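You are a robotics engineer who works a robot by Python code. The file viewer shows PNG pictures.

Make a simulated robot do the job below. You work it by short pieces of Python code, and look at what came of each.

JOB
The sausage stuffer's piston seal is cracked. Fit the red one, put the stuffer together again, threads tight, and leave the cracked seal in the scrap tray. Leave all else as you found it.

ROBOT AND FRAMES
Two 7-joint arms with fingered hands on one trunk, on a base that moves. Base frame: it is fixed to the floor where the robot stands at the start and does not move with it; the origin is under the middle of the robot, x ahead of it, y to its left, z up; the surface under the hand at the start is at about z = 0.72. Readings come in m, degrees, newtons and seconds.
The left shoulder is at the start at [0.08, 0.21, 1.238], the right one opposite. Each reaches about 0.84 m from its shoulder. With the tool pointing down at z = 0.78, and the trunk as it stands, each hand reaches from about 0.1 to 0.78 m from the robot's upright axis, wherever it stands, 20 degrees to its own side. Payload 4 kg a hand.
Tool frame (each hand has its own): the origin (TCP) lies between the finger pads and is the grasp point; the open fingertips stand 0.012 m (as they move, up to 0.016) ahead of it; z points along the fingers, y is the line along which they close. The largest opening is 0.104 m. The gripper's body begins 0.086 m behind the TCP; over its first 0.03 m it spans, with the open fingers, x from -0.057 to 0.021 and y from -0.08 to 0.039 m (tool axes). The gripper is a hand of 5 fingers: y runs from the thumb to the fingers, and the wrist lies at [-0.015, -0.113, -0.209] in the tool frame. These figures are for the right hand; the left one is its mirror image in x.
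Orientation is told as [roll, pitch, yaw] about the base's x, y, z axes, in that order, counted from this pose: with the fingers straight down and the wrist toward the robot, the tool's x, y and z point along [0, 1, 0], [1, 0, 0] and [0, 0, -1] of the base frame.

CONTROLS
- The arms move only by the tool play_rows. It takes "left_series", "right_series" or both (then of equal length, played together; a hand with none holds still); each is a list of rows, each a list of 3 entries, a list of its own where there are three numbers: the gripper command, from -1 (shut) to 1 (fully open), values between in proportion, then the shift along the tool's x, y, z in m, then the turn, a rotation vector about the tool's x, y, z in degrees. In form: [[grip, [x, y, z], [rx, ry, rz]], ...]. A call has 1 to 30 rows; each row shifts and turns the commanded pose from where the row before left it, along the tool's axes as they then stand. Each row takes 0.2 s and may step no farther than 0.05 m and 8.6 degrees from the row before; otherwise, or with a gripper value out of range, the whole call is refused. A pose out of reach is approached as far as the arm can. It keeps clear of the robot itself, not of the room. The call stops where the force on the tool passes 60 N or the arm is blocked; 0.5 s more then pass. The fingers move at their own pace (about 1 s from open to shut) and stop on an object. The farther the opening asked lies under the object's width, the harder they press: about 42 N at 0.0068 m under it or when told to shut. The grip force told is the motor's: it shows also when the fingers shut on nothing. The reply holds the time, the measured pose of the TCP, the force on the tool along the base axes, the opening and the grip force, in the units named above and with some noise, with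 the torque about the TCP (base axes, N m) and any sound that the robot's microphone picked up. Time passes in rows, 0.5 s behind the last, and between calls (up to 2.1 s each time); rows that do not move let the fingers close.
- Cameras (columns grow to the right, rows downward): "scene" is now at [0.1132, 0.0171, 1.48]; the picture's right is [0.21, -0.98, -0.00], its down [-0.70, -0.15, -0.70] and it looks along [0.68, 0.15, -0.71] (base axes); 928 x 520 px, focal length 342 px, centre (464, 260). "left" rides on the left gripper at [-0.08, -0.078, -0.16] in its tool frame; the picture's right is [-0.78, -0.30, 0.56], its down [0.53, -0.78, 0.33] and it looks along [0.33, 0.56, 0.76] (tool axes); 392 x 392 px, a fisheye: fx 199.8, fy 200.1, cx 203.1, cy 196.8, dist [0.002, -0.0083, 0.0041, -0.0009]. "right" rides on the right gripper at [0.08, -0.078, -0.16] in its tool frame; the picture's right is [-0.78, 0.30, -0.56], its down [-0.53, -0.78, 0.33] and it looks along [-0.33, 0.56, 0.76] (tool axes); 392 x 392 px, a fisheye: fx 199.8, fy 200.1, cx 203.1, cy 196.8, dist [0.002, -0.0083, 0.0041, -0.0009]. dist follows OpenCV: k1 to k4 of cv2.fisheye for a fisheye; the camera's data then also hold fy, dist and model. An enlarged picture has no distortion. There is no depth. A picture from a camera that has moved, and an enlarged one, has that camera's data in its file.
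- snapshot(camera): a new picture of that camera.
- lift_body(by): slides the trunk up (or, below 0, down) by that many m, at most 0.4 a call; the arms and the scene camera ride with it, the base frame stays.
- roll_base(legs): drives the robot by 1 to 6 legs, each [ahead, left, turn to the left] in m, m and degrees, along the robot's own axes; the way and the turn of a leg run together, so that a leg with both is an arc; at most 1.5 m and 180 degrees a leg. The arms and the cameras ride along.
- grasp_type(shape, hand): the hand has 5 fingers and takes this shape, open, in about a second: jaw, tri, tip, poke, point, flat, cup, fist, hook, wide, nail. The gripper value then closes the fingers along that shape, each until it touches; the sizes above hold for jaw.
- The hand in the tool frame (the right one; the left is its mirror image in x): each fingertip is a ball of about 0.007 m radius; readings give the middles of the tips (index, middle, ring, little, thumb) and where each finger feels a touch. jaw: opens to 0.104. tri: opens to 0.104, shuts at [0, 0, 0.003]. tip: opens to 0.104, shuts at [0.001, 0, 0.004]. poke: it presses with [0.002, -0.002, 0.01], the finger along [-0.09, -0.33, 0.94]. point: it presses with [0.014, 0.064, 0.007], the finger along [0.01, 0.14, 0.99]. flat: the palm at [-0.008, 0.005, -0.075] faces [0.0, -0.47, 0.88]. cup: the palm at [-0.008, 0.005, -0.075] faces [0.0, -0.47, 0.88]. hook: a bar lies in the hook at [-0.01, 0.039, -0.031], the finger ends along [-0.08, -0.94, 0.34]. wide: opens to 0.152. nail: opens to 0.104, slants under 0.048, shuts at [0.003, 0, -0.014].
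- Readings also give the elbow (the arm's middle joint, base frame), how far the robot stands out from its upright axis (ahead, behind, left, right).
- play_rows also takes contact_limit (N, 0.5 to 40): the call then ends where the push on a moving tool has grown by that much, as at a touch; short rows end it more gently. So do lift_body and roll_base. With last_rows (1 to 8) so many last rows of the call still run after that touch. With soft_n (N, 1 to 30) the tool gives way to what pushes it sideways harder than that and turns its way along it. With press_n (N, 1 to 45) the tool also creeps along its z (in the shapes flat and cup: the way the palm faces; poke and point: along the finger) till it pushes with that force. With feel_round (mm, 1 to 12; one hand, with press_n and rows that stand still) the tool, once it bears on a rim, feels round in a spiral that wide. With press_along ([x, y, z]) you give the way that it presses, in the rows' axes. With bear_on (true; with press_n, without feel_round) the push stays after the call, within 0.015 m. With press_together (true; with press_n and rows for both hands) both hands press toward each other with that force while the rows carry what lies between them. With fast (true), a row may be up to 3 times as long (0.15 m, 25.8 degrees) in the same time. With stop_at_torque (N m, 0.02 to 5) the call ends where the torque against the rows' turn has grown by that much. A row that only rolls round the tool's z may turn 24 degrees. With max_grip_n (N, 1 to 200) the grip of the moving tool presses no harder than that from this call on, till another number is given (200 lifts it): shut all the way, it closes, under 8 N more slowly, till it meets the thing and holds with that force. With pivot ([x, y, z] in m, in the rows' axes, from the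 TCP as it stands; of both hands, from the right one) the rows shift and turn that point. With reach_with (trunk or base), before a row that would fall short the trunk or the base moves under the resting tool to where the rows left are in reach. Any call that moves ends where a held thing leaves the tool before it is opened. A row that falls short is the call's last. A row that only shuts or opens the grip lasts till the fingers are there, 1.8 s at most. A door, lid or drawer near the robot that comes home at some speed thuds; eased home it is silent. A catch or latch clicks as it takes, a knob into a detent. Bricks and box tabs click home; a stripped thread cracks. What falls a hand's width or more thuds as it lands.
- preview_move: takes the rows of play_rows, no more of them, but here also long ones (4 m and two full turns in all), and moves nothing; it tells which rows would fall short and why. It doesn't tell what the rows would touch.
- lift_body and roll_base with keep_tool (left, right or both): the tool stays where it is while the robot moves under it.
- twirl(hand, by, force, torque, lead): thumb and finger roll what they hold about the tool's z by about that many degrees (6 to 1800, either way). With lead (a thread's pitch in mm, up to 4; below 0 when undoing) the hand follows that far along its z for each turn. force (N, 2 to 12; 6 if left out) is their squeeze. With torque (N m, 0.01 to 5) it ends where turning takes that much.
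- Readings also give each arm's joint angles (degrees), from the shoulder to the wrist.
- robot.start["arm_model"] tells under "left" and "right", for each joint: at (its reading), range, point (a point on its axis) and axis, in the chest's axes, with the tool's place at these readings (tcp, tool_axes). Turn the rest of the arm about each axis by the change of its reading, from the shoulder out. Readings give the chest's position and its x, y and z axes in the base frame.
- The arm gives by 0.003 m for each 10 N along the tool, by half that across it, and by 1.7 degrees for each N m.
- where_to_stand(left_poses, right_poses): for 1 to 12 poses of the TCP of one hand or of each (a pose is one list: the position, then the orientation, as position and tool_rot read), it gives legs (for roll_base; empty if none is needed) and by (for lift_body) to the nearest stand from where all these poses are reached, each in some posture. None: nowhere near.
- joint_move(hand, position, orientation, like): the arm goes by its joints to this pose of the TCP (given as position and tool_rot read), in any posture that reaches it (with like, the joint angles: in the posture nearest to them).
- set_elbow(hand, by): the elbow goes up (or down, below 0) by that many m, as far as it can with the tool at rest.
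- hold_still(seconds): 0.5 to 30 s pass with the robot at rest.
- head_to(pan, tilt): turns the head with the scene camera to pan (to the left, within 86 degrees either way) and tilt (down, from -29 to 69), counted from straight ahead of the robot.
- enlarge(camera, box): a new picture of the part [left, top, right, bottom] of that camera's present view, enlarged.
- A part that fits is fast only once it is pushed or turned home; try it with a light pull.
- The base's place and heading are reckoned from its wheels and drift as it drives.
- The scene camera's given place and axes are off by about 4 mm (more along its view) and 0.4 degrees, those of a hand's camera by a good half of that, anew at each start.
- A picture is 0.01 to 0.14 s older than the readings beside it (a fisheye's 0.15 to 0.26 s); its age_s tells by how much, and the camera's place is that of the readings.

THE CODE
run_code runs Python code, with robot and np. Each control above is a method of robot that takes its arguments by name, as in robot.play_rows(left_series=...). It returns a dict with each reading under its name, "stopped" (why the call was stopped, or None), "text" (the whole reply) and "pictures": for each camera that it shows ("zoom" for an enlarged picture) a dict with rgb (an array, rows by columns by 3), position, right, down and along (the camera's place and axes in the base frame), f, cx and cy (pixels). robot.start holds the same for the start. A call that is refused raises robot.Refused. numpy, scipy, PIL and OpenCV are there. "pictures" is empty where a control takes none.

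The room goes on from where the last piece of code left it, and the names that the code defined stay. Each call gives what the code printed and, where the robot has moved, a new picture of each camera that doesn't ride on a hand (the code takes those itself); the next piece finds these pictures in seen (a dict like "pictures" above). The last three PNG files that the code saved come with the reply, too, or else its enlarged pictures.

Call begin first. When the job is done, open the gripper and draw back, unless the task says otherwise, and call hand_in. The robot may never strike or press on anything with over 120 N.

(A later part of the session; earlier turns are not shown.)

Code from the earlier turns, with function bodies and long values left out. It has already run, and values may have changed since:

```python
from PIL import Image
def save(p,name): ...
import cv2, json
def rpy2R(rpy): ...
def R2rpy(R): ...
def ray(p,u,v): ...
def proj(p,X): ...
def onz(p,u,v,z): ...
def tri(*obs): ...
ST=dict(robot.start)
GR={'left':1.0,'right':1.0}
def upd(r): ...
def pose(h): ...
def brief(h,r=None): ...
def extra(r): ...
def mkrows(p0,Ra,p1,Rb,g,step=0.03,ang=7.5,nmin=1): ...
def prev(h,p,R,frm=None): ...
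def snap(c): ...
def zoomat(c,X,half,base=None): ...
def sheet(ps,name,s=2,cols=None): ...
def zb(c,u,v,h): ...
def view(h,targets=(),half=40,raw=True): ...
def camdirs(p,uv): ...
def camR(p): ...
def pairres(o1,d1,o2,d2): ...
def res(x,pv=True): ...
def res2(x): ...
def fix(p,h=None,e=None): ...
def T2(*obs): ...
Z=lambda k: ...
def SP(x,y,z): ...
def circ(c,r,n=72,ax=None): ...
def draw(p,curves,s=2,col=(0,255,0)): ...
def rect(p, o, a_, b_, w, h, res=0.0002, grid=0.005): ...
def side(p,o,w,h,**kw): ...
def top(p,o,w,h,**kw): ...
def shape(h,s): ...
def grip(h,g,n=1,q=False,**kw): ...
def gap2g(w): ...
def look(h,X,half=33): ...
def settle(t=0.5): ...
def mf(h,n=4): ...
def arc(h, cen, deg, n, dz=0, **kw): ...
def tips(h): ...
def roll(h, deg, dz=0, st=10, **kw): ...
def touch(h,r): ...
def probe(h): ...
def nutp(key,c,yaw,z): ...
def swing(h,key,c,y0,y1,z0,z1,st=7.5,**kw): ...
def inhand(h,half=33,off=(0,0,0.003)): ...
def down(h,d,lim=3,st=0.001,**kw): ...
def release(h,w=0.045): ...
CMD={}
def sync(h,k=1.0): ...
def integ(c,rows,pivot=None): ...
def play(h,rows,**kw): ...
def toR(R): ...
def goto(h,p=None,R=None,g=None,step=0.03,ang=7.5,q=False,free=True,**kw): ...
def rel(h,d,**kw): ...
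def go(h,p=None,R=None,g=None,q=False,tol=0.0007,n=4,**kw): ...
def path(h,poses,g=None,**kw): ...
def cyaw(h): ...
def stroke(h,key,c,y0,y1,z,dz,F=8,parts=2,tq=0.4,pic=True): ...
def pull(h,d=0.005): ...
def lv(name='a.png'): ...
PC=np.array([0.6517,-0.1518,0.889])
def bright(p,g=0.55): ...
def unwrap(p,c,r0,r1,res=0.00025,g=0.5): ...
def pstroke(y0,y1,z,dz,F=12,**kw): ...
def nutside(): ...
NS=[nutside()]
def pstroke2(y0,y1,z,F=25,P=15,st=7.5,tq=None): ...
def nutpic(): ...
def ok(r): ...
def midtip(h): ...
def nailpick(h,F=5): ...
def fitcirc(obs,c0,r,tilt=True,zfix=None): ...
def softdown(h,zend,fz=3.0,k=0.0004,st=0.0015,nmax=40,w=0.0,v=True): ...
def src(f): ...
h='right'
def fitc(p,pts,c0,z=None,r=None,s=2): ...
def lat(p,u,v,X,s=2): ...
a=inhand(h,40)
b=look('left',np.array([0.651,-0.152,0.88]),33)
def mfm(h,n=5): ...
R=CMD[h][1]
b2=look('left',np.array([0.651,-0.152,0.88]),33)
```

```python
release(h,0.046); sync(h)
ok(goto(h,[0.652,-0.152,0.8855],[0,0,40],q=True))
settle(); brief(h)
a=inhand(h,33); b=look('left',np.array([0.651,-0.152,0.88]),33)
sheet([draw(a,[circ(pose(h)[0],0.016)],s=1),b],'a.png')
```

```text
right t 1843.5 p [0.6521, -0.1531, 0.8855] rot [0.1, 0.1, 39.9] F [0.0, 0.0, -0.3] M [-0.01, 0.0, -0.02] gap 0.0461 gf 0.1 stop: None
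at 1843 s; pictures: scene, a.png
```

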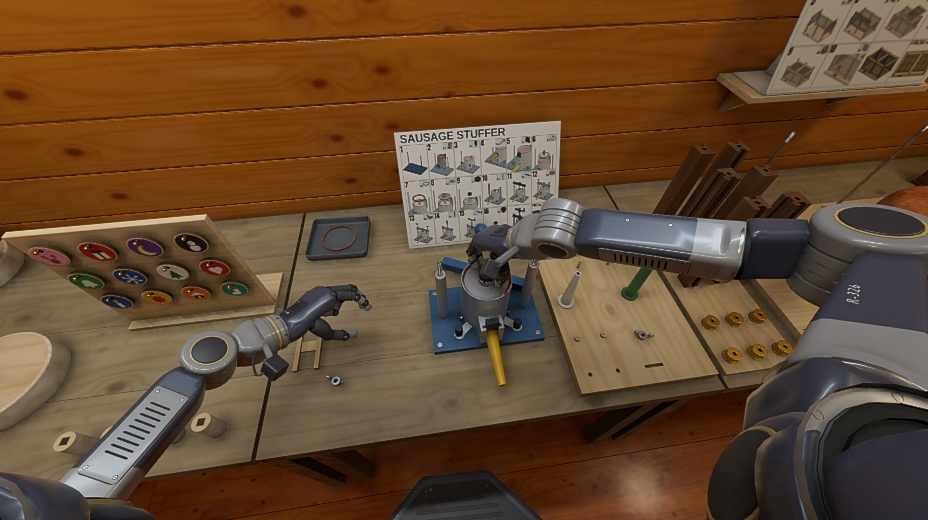

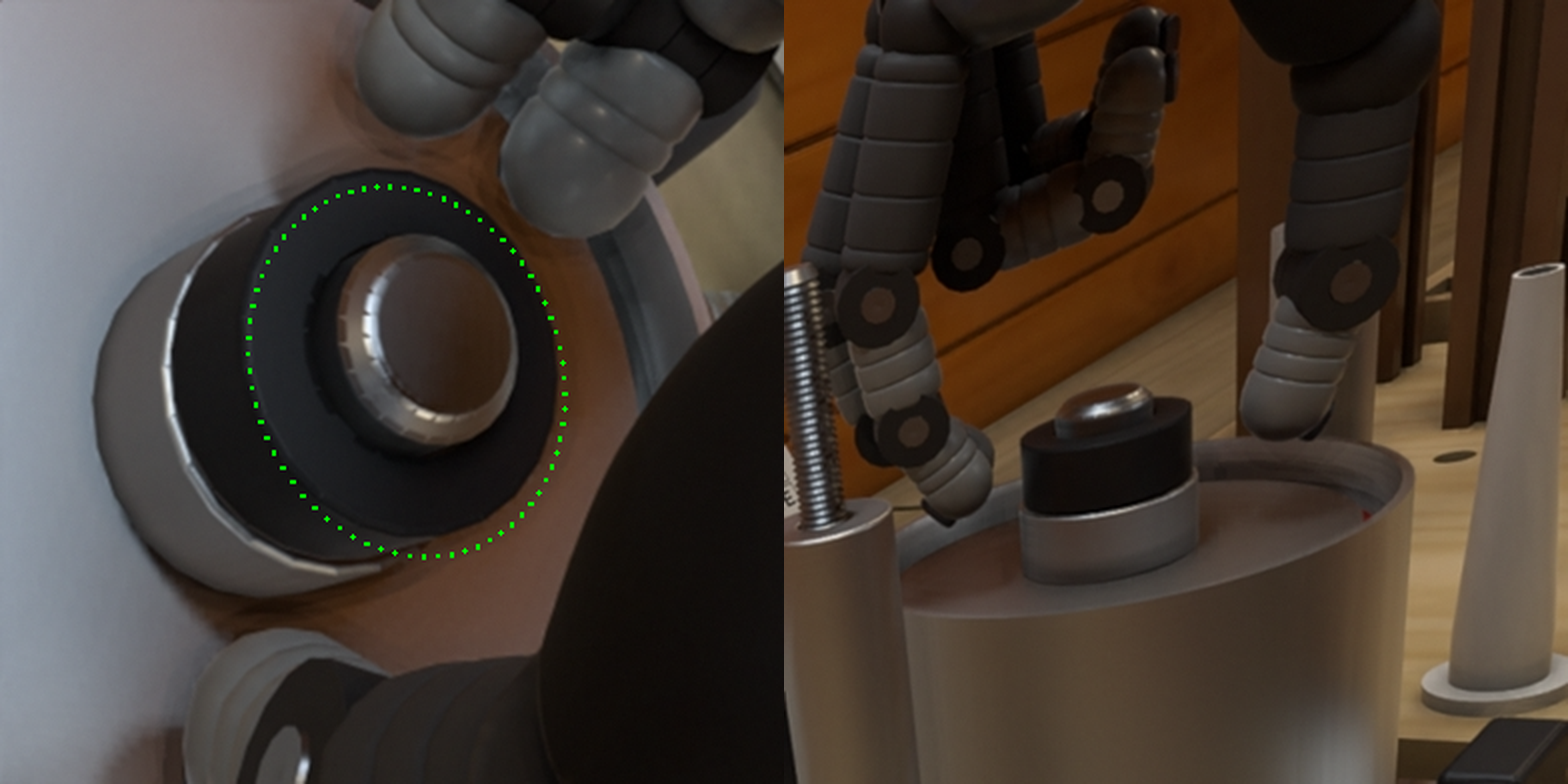

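```python
sync(h); play(h,[[GR[h],[0.0,0.0012,0],[0,0,0]]]); 
grip(h,-1,n=4,max_grip_n=6,q=True); sync(h)
def softup(h,n,st=0.001,k=0.0005,fmin=-4):
    for i in range(n):
        f=mf(h,3); print('  ',np.round(pose(h)[0],4),np.round(f,1))
        if f[2]<fmin: break
        lat=np.clip(k*np.where(abs(f[:2])>0.3,f[:2],0),-0.001,0.001)
        dz=st if np.linalg.norm(f[:2])<1.0 else 0
        R=CMD[h][1]; play(h,[[GR[h],(R.T@np.array([lat[0],lat[1],dz])).tolist(),[0,0,0]]])
softup(h,6)
print(mf(h),pose(h)[0])
b2=look('left',np.array([0.651,-0.152,0.88]),33)
sheet([b,b2],'a.png')
```

```text
[ 0.6534 -0.1526  0.8867] [-0.9 -0.7  0. ]
   [ 0.6506 -0.153   0.8849] [ 1.  -0.8  0.8]
   [ 0.6527 -0.1527  0.8867] [ 0.5 -1.3 -0.1]
   [ 0.651  -0.1536  0.8865] [ 0.4  0.3 -0.2]
   [ 0.6521 -0.1544  0.886 ] [-0.1 -0.  -1.6]
   [ 0.6529 -0.1534  0.8867] [-0.   0.1 -1.1]
[-0.53 -0.68 -2.11] [ 0.6534 -0.1543  0.8886]
at 1856 s; pictures: scene, a.png
```

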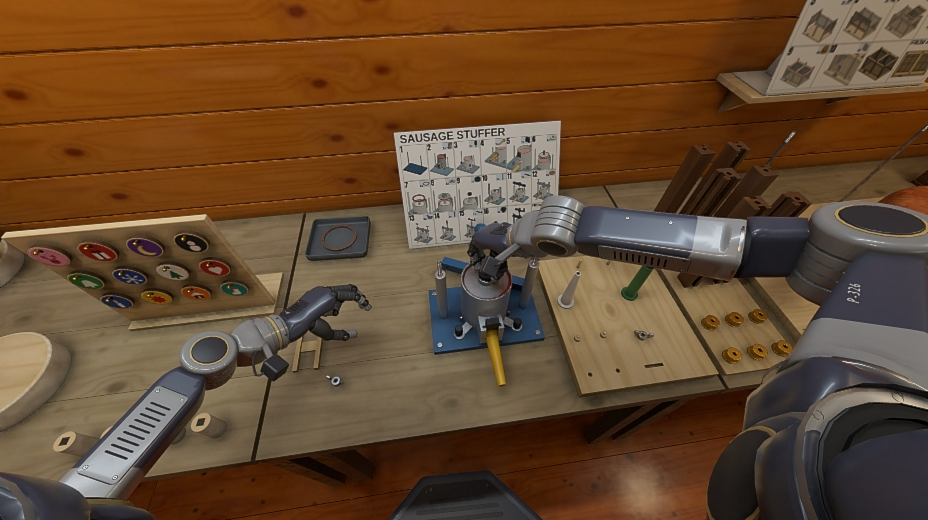

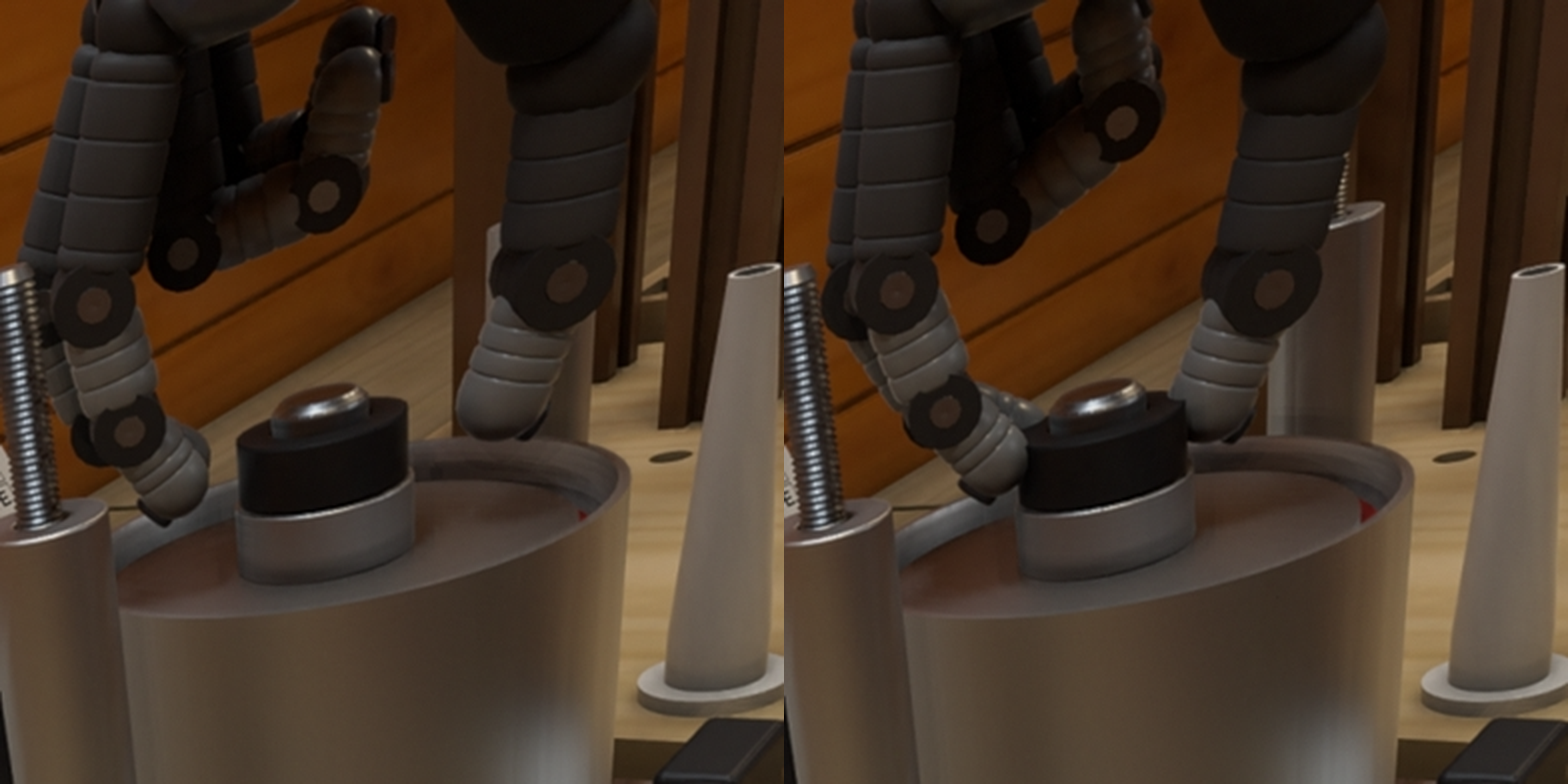

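```python
print(softdown(h,0.881,fz=2.0,st=0.001,k=0.0005,nmax=10))
import linecache
me=go.__code__.co_filename; print(me)
keys=[k for k in linecache.cache if k[:5]==me[:5]]
print(len(keys),keys[:3],keys[-3:])
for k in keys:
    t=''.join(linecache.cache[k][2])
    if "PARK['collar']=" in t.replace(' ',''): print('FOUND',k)
```

```text
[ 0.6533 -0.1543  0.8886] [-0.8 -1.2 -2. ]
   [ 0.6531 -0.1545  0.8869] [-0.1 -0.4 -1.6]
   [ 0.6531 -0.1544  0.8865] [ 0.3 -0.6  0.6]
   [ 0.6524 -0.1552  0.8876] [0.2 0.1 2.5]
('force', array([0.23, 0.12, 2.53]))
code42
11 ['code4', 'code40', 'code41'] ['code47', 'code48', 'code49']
at 1861 s; pictures: scene
```

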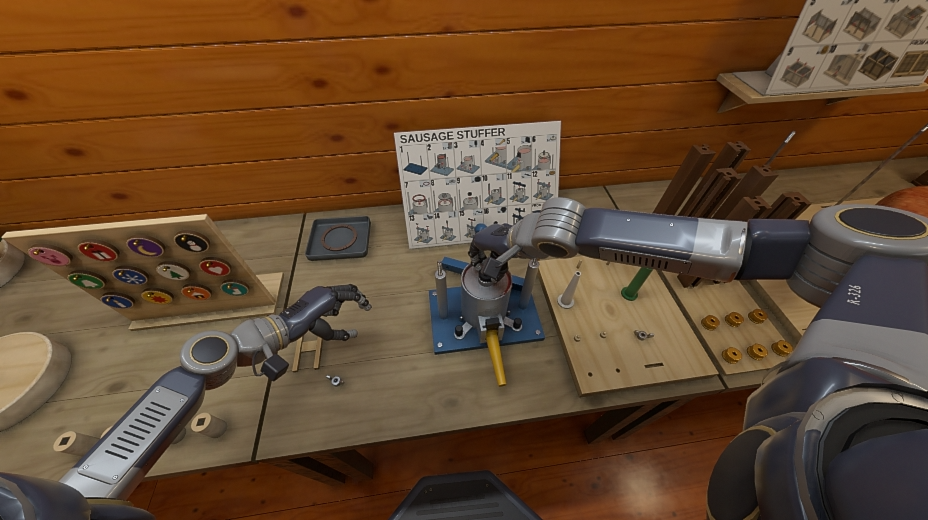

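```python
import re
keys=sorted([k for k in linecache.cache if re.fullmatch(r'code\d+',k)],key=lambda k:int(k[4:]))
idx=[i for i,k in enumerate(keys) if "PARK['collar']=" in ''.join(linecache.cache[k][2]).replace(' ','')]
print([k for k in ST.keys() if not k.startswith(('right','left'))])
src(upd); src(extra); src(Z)
release(h,0.05); sync(h); settle()
now=nutside()
old=bright(side(Z(10),PC,0.05,0.05,res=0.00008),0.6)
sheet([old,NS[0],now],'a.png',0.85,3)
```

```text
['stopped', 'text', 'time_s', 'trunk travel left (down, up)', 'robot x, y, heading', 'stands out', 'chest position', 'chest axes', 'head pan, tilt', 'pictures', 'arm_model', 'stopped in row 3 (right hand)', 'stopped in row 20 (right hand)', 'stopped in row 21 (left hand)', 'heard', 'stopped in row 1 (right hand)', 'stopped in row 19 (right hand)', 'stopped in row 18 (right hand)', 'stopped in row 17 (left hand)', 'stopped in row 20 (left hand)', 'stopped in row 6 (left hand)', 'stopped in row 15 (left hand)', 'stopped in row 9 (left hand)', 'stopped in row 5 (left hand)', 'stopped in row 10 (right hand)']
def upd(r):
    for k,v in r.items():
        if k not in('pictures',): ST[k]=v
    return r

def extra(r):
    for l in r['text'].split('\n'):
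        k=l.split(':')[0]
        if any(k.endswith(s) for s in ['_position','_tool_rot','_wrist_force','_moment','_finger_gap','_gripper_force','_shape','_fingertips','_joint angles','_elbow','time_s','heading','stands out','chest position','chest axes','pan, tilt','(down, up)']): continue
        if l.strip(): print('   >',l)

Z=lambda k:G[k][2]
at 1865 s; pictures: scene, a.png
```

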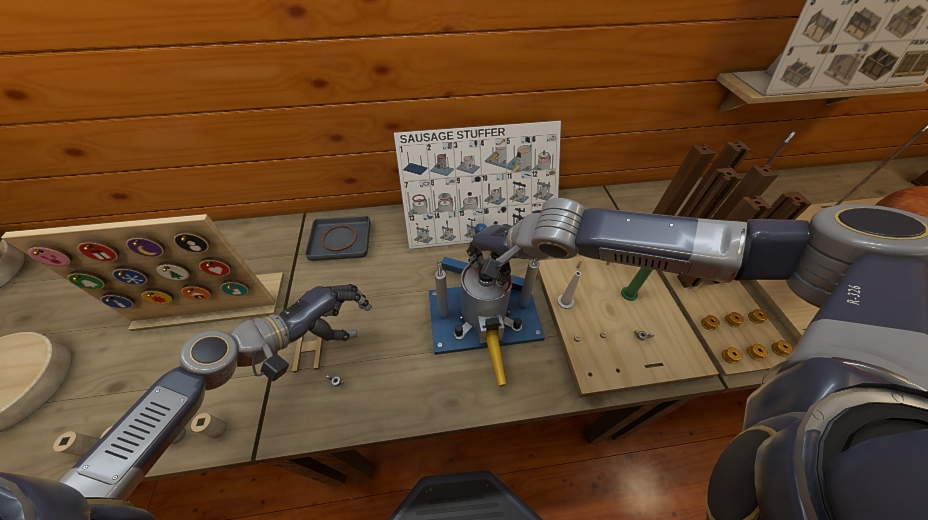

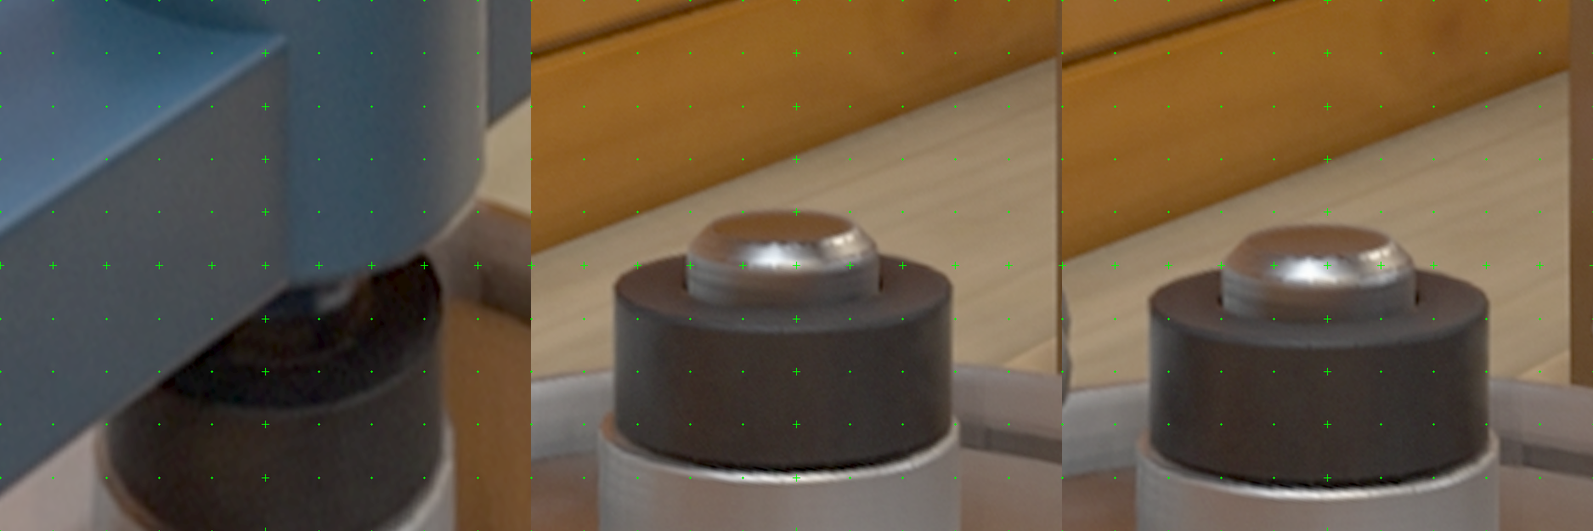

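```python
print(ST['heard'])
HEARD=[]
def upd(r):
    for k,v in r.items():
        if k not in('pictures',): ST[k]=v
    if 'heard' in r: print('   HEARD',r['heard']); HEARD.append((r['time_s'],r['heard']))
    return r
go(h,[0.6525,-0.1528,0.8855],[0,0,40],n=1)
grip(h,-1,n=4,max_grip_n=10,q=True); sync(h)
print(mfm(h,3))
ims=[]
for k in range(6):
    z=inhand(h,24,(0,0,0.004)); ims.append(bright(z,0.6))
    r=play(h,[[-1,[0,0,0],[0,0,4]]]); print(ST['right_tool_rot'],mfm(h,2))
sheet(ims,'a.png',1.35,3)
```

```text
snap
right t 1867.3 p [0.6515, -0.153, 0.885] rot [0.2, 0.0, 39.9] F [-0.2, -0.1, -0.3] M [0.01, 0.0, -0.01] gap 0.0484 gf 0.0 stop: None
   err mm [-1.  -0.2 -0.5] iters 1
(array([-0.37,  0.  , -0.33]), array([ 0.01 , -0.023, -0.003]))
[-0.4, 0.2, 36.2] (array([ 0.15, -0.2 ,  0.8 ]), array([0.035, 0.   , 0.035]))
[-0.2, 0.3, 32.0] (array([ 0.05, -0.15, -0.2 ]), array([ 0.   , -0.02 ,  0.005]))
[-0.4, 0.0, 28.1] (array([-0.45, -1.15, -0.85]), array([ 0.015, -0.03 ,  0.035]))
[-0.5, 0.1, 24.3] (array([-0.65, -1.4 ,  0.5 ]), array([-0.01 , -0.015,  0.055]))
[-0.4, 0.2, 20.3] (array([-1.8, -2.1,  0.1]), array([0.005, 0.005, 0.08 ]))
[-0.4, -0.1, 16.0] (array([-1.85, -1.4 ,  0.6 ]), array([-0.035, -0.015,  0.045]))
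at 1879 s; pictures: scene, a.png
```

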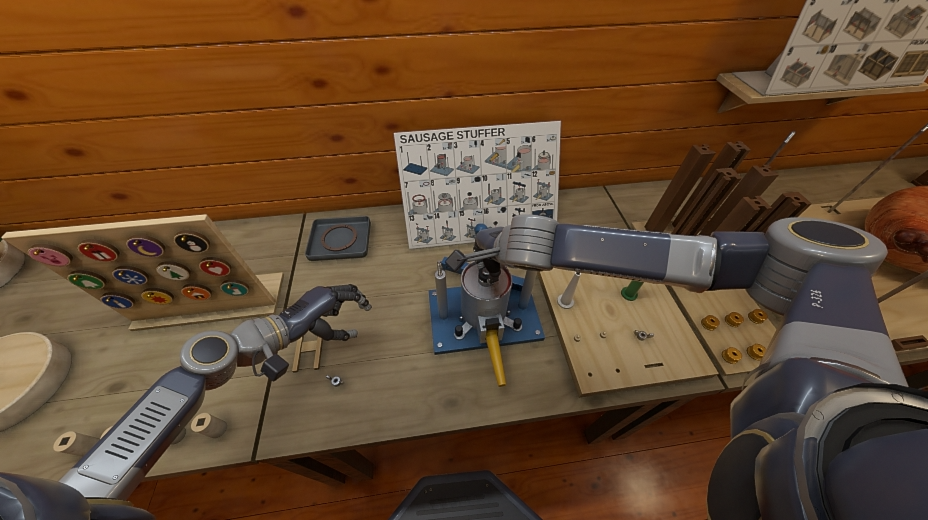

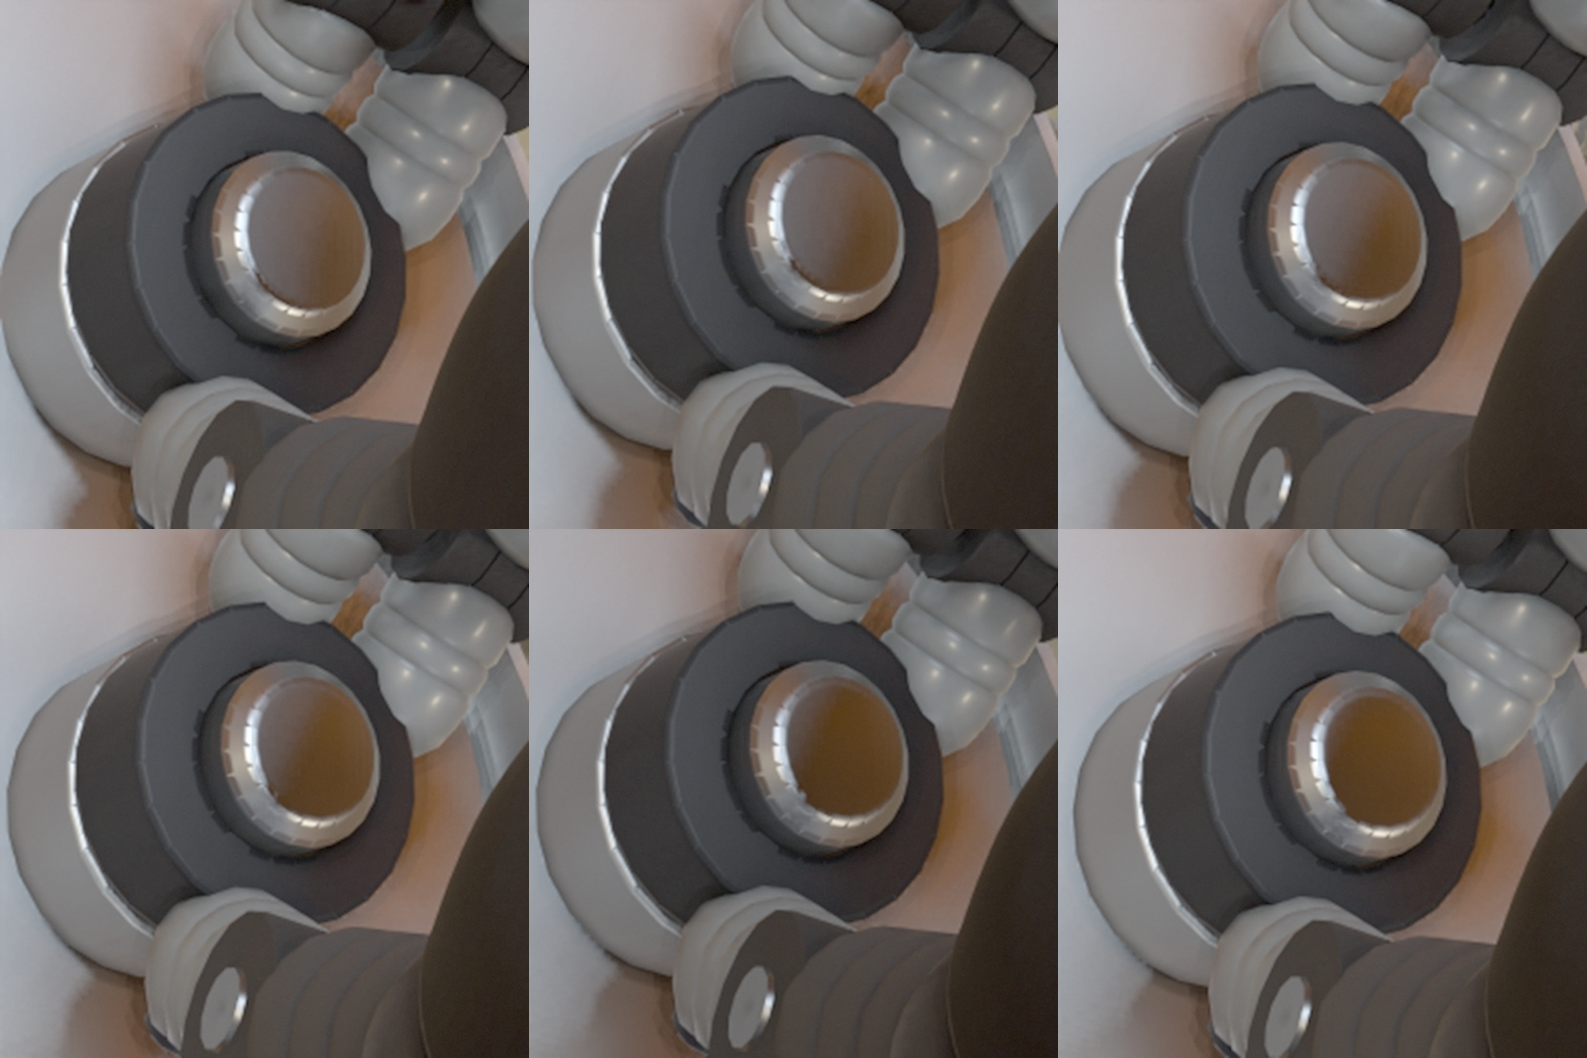

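```python
ST['heard']=None
softup(h,12,fmin=-6)
print(mf(h),pose(h)[0])
b2=look('left',np.array([0.651,-0.152,0.88]),33)
sheet([b,b2],'a.png')
```

```text
[ 0.6527 -0.1527  0.8864] [-1.2 -1.9  0. ]
   [ 0.6527 -0.1555  0.8854] [-0.8 -0.9 -0.2]
   [ 0.6525 -0.1553  0.8853] [-0.6 -0.8  0.1]
   [ 0.6525 -0.1557  0.8853] [-0.1  0.4  0. ]
   [ 0.6513 -0.1541  0.8864] [-0.2 -0.  -1. ]
   [ 0.6526 -0.1536  0.8879] [ 0.2 -0.3 -1. ]
   [ 0.6517 -0.1543  0.8897] [-0.   0.1 -2.5]
   [ 0.6514 -0.1554  0.8898] [ 0.2  0.  -2.5]
   [ 0.6521 -0.1547  0.8899] [ 0.2  0.2 -2.5]
   [ 0.6516 -0.1547  0.8908] [-0.  -0.  -2.2]
   [ 0.6525 -0.1538  0.8911] [ 0.3  0.  -2.5]
   [ 0.6528 -0.1547  0.893 ] [-0.3  0.1 -2.5]
[ 0.03  0.05 -2.51] [ 0.6531 -0.1543  0.8949]
at 1896 s; pictures: scene, a.png
```

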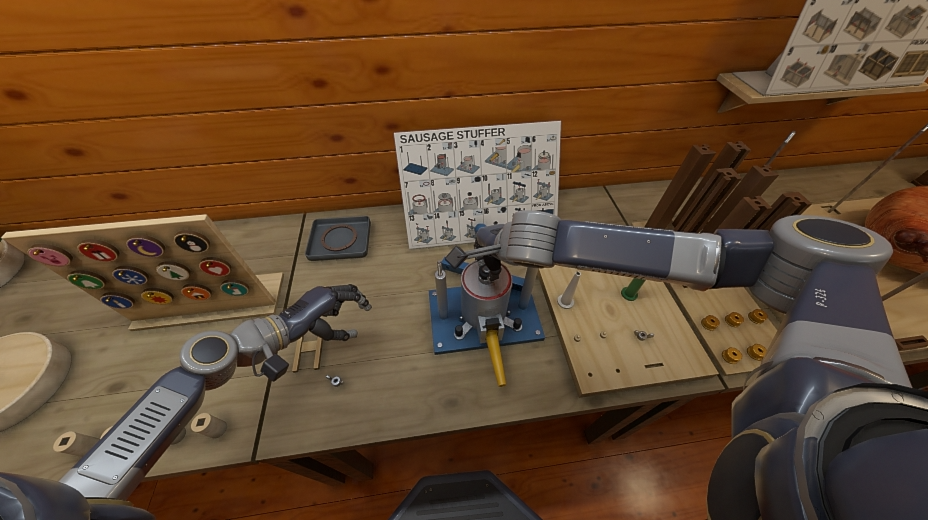

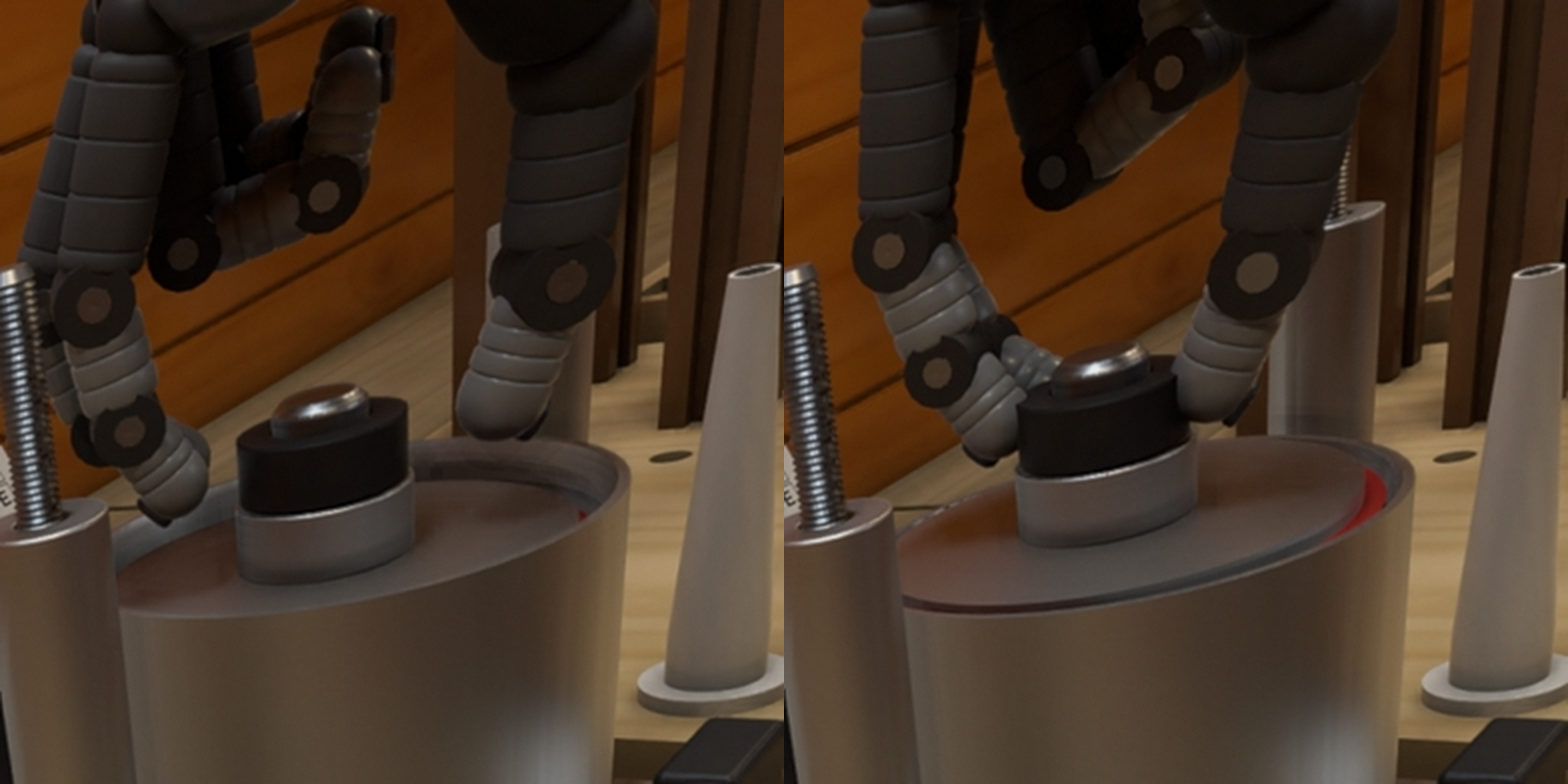

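```python
print(softdown(h,0.881,fz=2.0,st=0.0015,k=0.0005,nmax=14,v=False),pose(h)[0])
release(h,0.05); sync(h)
ok(goto(h,[0.6515,-0.1525,0.887],[0,0,80],q=True))
go(h,[0.6515,-0.1525,0.886],[0,0,80],n=2)
a=inhand(h,33); save(draw(a,[circ(pose(h)[0],0.016)]),'a.png')
```

```text
('force', array([ 0.  , -0.42,  3.5 ])) [ 0.6521 -0.1553  0.8853]
right t 1915.1 p [0.6506, -0.1529, 0.885] rot [0.1, 0.0, 80.3] F [-0.4, -0.1, -0.5] M [-0.01, -0.01, 0.03] gap 0.0483 gf 0.1 stop: None
   err mm [-0.9 -0.4 -1. ] iters 2
at 1915 s; pictures: scene, a.png
```

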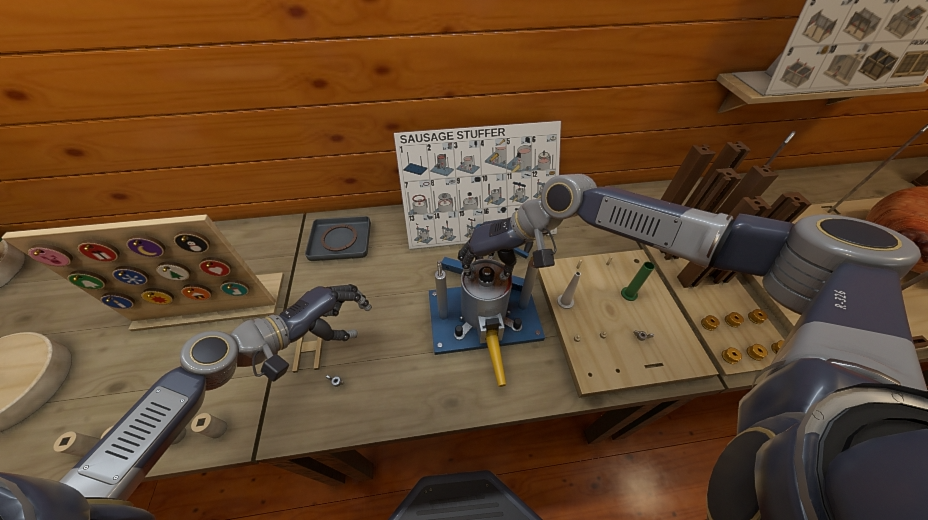

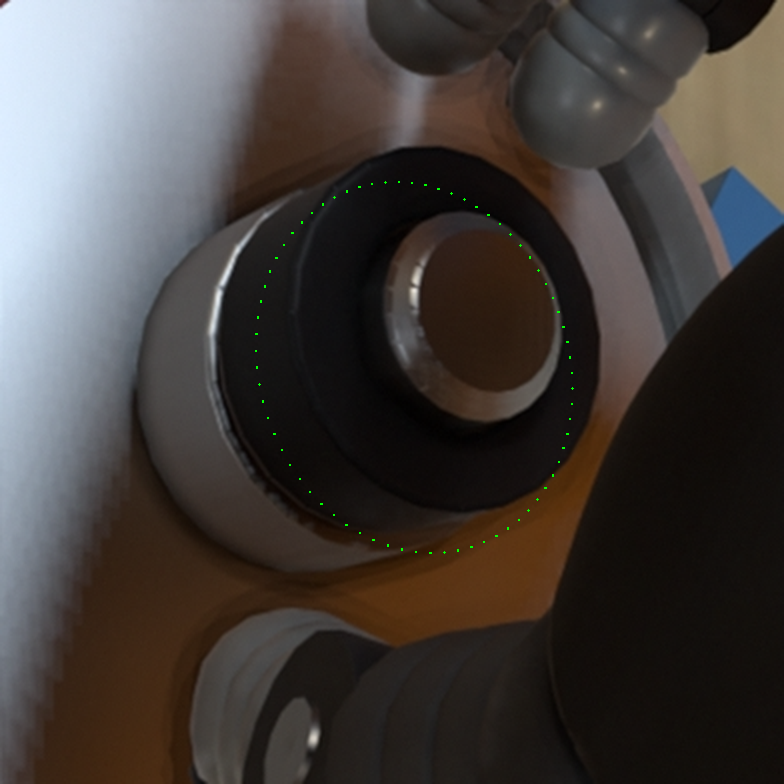

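```python
p,R=pose(h)
x,e=fitc(a,[(430,146),(600,340),(470,511),(294,310),(335,188),(530,190),(560,465),(345,450)],p,r=0.016); print(x,e,R.T@(x[:3]-p))
x,e=fitc(a,[(430,146),(600,340),(470,511),(294,310),(335,188),(530,190),(560,465),(345,450)],p,z=0.8855); print(x,e,R.T@(x[:3]-p))
go(h,np.array([x[0],x[1],0.886])-R[:,0]*0.0005,[0,0,80],n=2)
grip(h,-1,n=3,max_grip_n=8,q=True); print(mf(h)); grip(h,-1,n=3,max_grip_n=24,q=True); print(mf(h),ST['right_touch'])
r=play(h,[[-1,[0,0,0],[0,0,0]]]*5,press_n=14); brief(h,r)
ims=[]
for k in range(6):
    z=inhand(h,24,(0,0,0.004)); ims.append(bright(z,0.6))
    r=play(h,[[-1,[0,0,0],[0,0,3]]]*2,press_n=14); print(ST['right_tool_rot'],ST['right_position'],ST['right_moment'],ST['right_wrist_force'])
sheet(ims,'a.png',1.35,3)
```

```text
[ 0.6531 -0.1484  0.8849  0.016 ] 0.1 [-0.0017  0.0049  0.0001]
[ 0.6528 -0.1487  0.8855  0.0159] 0.1 [-0.0015  0.0045 -0.0005]
right t 1918.1 p [0.6543, -0.1475, 0.8863] rot [-0.3, -0.1, 79.7] F [-0.3, 0.1, 0.0] M [0.02, 0.01, 0.01] gap 0.0483 gf 0.1 stop: None
   err mm [1.  1.3 0.3] iters 2
[-1.08  0.18  0.14]
[-0.45  0.08  0.64] [[0.0064, 0.0109, 0.0045], [-0.006, 0.0089, 0.0042], None, None, [-0.0005, -0.02, 0.003]]
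right t 1924.2 p [0.6538, -0.1484, 0.8857] rot [-0.1, -0.2, 79.9] F [0.9, -0.8, 13.2] M [-0.07, 0.0, -0.06] gap 0.0163 gf 24.1 stop: None
[-0.1, 0.2, 74.2] [0.6536, -0.1481, 0.8855] [-0.08, 0.01, 0.05] [-1.5, -0.2, 13.4]
[-0.4, -0.1, 68.2] [0.6542, -0.1481, 0.8853] [-0.13, 0.05, 0.08] [-1.3, -1.5, 13.3]
[0.1, -0.1, 62.2] [0.655, -0.1486, 0.8849] [-0.07, 0.05, 0.05] [0.0, -3.0, 14.1]
[-0.1, -0.2, 56.2] [0.654, -0.1475, 0.8836] [-0.02, 0.01, 0.2] [1.0, -0.3, 12.9]
[-0.2, -0.3, 50.5] [0.6546, -0.1486, 0.8835] [0.01, 0.02, 0.15] [1.0, -1.8, 14.3]
[-0.4, -0.1, 44.4] [0.6545, -0.1486, 0.8832] [-0.02, 0.05, 0.07] [-1.0, -1.4, 12.6]
at 1929 s; pictures: scene, a.png
```

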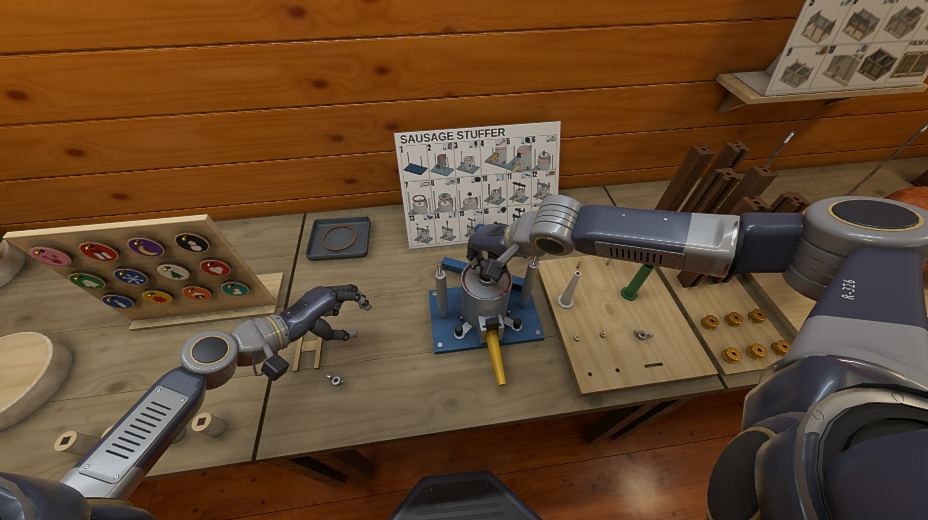

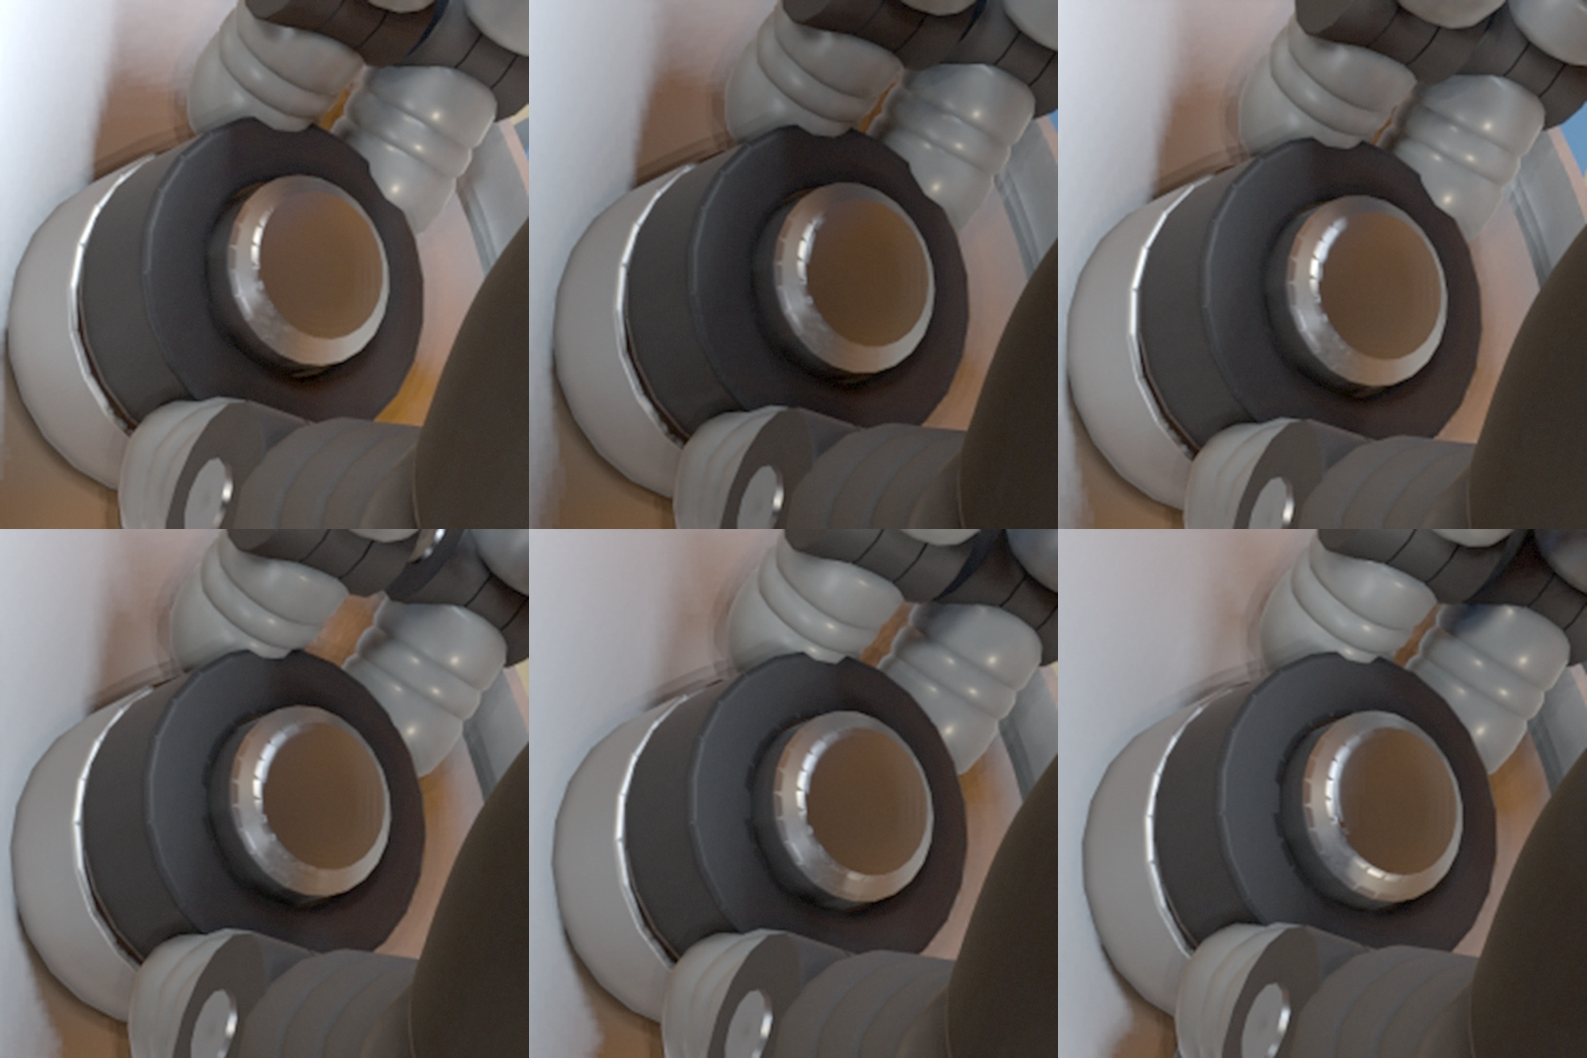

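```python
def unw(p,c,r0,r1,a0,a1,res=0.00008,da=0.1):
    an=np.radians(np.arange(a0,a1,da)); rs=np.arange(r1,r0,-res)
    X=np.array(c)+np.stack([rs[:,None]*np.cos(an),rs[:,None]*np.sin(an),np.zeros((len(rs),len(an)))],-1)
    uv=proj(p,X.reshape(-1,3)).reshape(len(rs),len(an),2).astype(np.float32)-0.5
    im=cv2.remap(p['rgb'],uv[...,0],uv[...,1],cv2.INTER_CUBIC).astype(float).mean(2)
    lo,hi=np.percentile(im,[2,99]); im=np.clip((im-lo)/(hi-lo),0,1)*255
    return np.repeat(im[...,None],3,2).astype(np.uint8)
# stem top circle by frame (pixels in the 1.35x sheet)
pts=[[(300,175),(389,270),(318,366),(227,265)],[(316,183),(405,280),(335,374),(246,272)],[(300,196),(389,292),(318,387),(229,285)],
     [(302,176),(391,272),(320,367),(230,265)],[(318,182),(405,280),(336,373),(245,272)],[(316,182),(405,280),(335,373),(244,272)]]
rows=[]
for z_,pt in zip(ims,pts):
    x,e=fitc(z_,pt,[0.653,-0.15,0.89],z=0.8895,s=1.35); print(x,e)
    rows.append(np.vstack([unw(z_,[x[0],x[1],0.8895],0.0055,0.0095,140,290),unw(z_,[x[0],x[1],0.8855],0.0145,0.017,140,290),unw(z_,[x[0],x[1],0.872],0.0155,0.018,140,290),np.full((4,1500,3),(0,255,0),np.uint8)]))
Image.fromarray(np.vstack(rows)).save('a.png')
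```

```text
[ 0.6545 -0.1508  0.8895  0.0092] 0.04
[ 0.6554 -0.1515  0.8895  0.0092] 0.03
[ 0.6544 -0.153   0.8895  0.0091] 0.01
[ 0.6543 -0.1512  0.8895  0.0092] 0.02
[ 0.6542 -0.1514  0.8895  0.0091] 0.0
[ 0.6538 -0.1527  0.8895  0.0092] 0.03
at 1929 s; pictures: a.png
```

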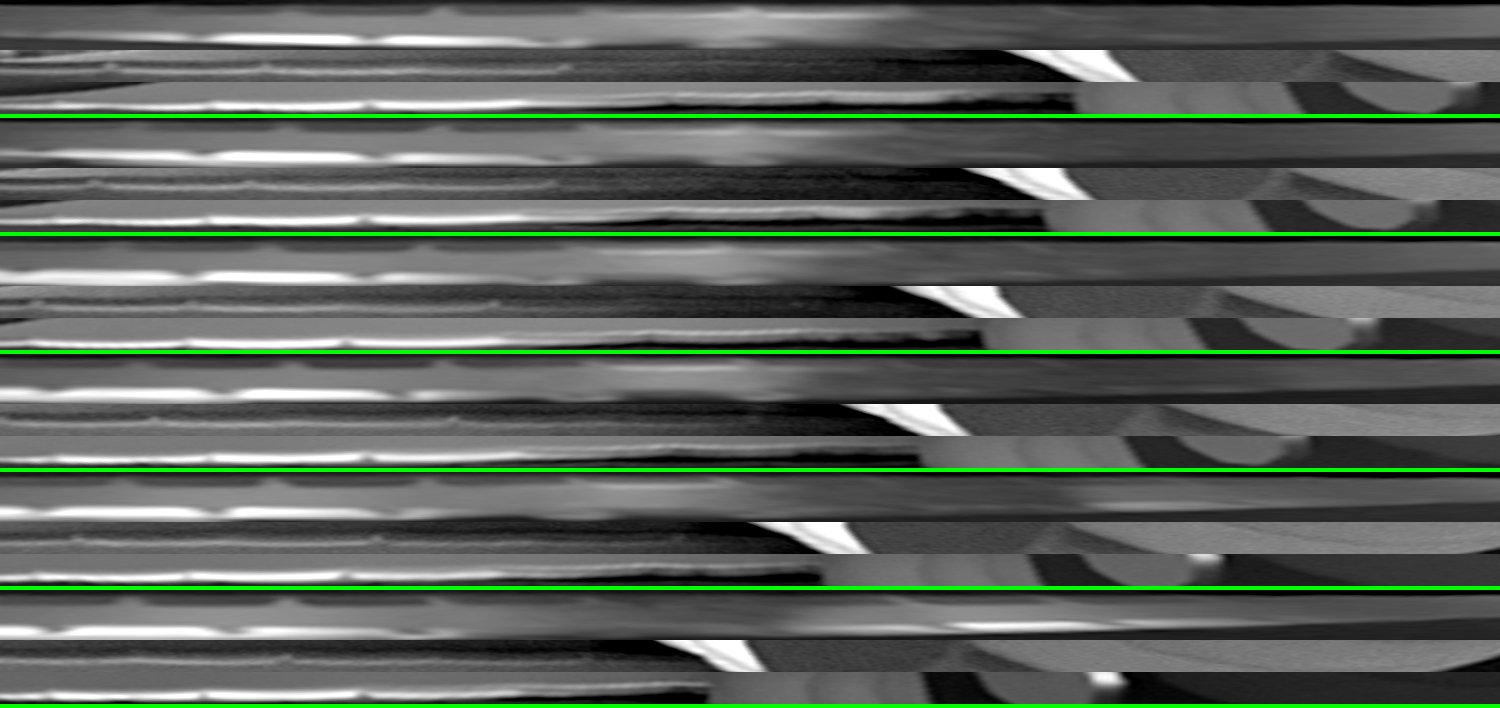

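```python
def stemc(p,c0):
    res=0.0001; im=top(p,[c0[0],c0[1],0.8895],0.032,0.032,res=res,grid=0)['rgb'].astype(np.float32).mean(2)
    yy,xx=np.mgrid[-100:101,-100:101]; rr=np.hypot(xx,yy)
    K=((rr>86)&(rr<=92)).astype(np.float32); K/=K.sum(); K2=((rr>92)&(rr<=98)).astype(np.float32); K2/=K2.sum()
    sc_=cv2.filter2D(np.log(im+10),-1,K-K2)[100:-100,100:-100]
    v,u=np.unravel_index(np.argmax(sc_),sc_.shape); v+=100;u+=100
    return np.array([c0[0]+0.016-v*res,c0[1]+0.016-u*res])
def strip(p,a0=110,a1=230):
    x=stemc(p,pose('right')[0]); kw=dict(da=0.1,res=0.00012)
    return np.vstack([unw(p,[x[0],x[1],0.8895],0.0055,0.0095,a0,a1,**kw),unw(p,[x[0],x[1],0.8855],0.0145,0.017,a0,a1,**kw),unw(p,[x[0],x[1],0.872],0.0155,0.018,a0,a1,**kw),np.full((3,int(round((a1-a0)/0.1)),3),(0,255,0),np.uint8)]),x
def cstroke(y0,nst,P=16,F=26,z=0.8875,dd=22.5):
    h='right'; release(h,0.05); sync(h)
    ok(goto(h,[0.653,-0.1515,z],[0,0,y0],q=True)); settle()
    x=stemc(inhand(h,24,(0,0,0.004)),pose(h)[0]); R=toR([0,0,y0])
    go(h,np.array([x[0],x[1],z])-R[:,0]*0.0003+R[:,1]*0.0015,[0,0,y0],n=2,q=True)
    grip(h,-1,n=3,max_grip_n=8,q=True); grip(h,-1,n=2,max_grip_n=F,q=True)
    r=play(h,[[-1,[0,0,0],[0,0,0]]]*4,press_n=P)
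    rows=[]
    for k in range(nst+1):
        s_,x=strip(bright(inhand(h,24,(0,0,0.004)),0.6),70,250); rows.append(s_)
        F_=np.array(ST['right_wrist_force']); M=np.array(ST['right_moment']); d=x-pose(h)[0][:2]
        print(ST['right_tool_rot'][2],ST['right_position'],'F',F_,'Mz',M[2],'Mz axis %.3f'%(M[2]-(d[0]*F_[1]-d[1]*F_[0])),'off',np.round(d*1000,1))
        if k==nst or r['stopped']: break
        p,R=pose(h); piv=R.T@np.array([d[0],d[1],0])
        r=play(h,[[-1,[0,0,0],[0,0,dd/3]]]*3,press_n=P,pivot=piv.tolist())
    return rows
rows=cstroke(110,6)
Image.fromarray(np.vstack(rows)).save('a.png')
```

```text
110.1 [0.6534, -0.1461, 0.8849] F [-0.7 -0.8 16.1] Mz 0.0 Mz axis 0.005 off [ 0.7 -5.9]
87.9 [0.6542, -0.1448, 0.884] F [-3.6 -1.8 14.5] Mz 0.12 Mz axis 0.143 off [ 1.1 -5.9]
65.1 [0.6629, -0.15, 0.8816] F [ 3.4 -3.9  9.8] Mz -0.05 Mz axis -0.070 off [-5.3  0.2]
42.6 [0.6666, -0.1522, 0.8787] F [15.5 -1.2 11.6] Mz 0.04 Mz axis 0.130 off [-2.2  6. ]
19.9 [0.6656, -0.1563, 0.877] F [18.  -7.9 17.8] Mz 0.2 Mz axis 0.047 off [-5.9 -5.9]
-2.7 [0.6652, -0.158, 0.8753] F [13.3 -8.1 10.7] Mz 0.02 Mz axis -0.044 off [-5.4 -1.5]
-25.3 [0.6658, -0.1603, 0.8704] F [15.7 -8.8 10.1] Mz 0.05 Mz axis -0.005 off [ 4.3 -5.9]
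at 1951 s; pictures: scene, a.png
```

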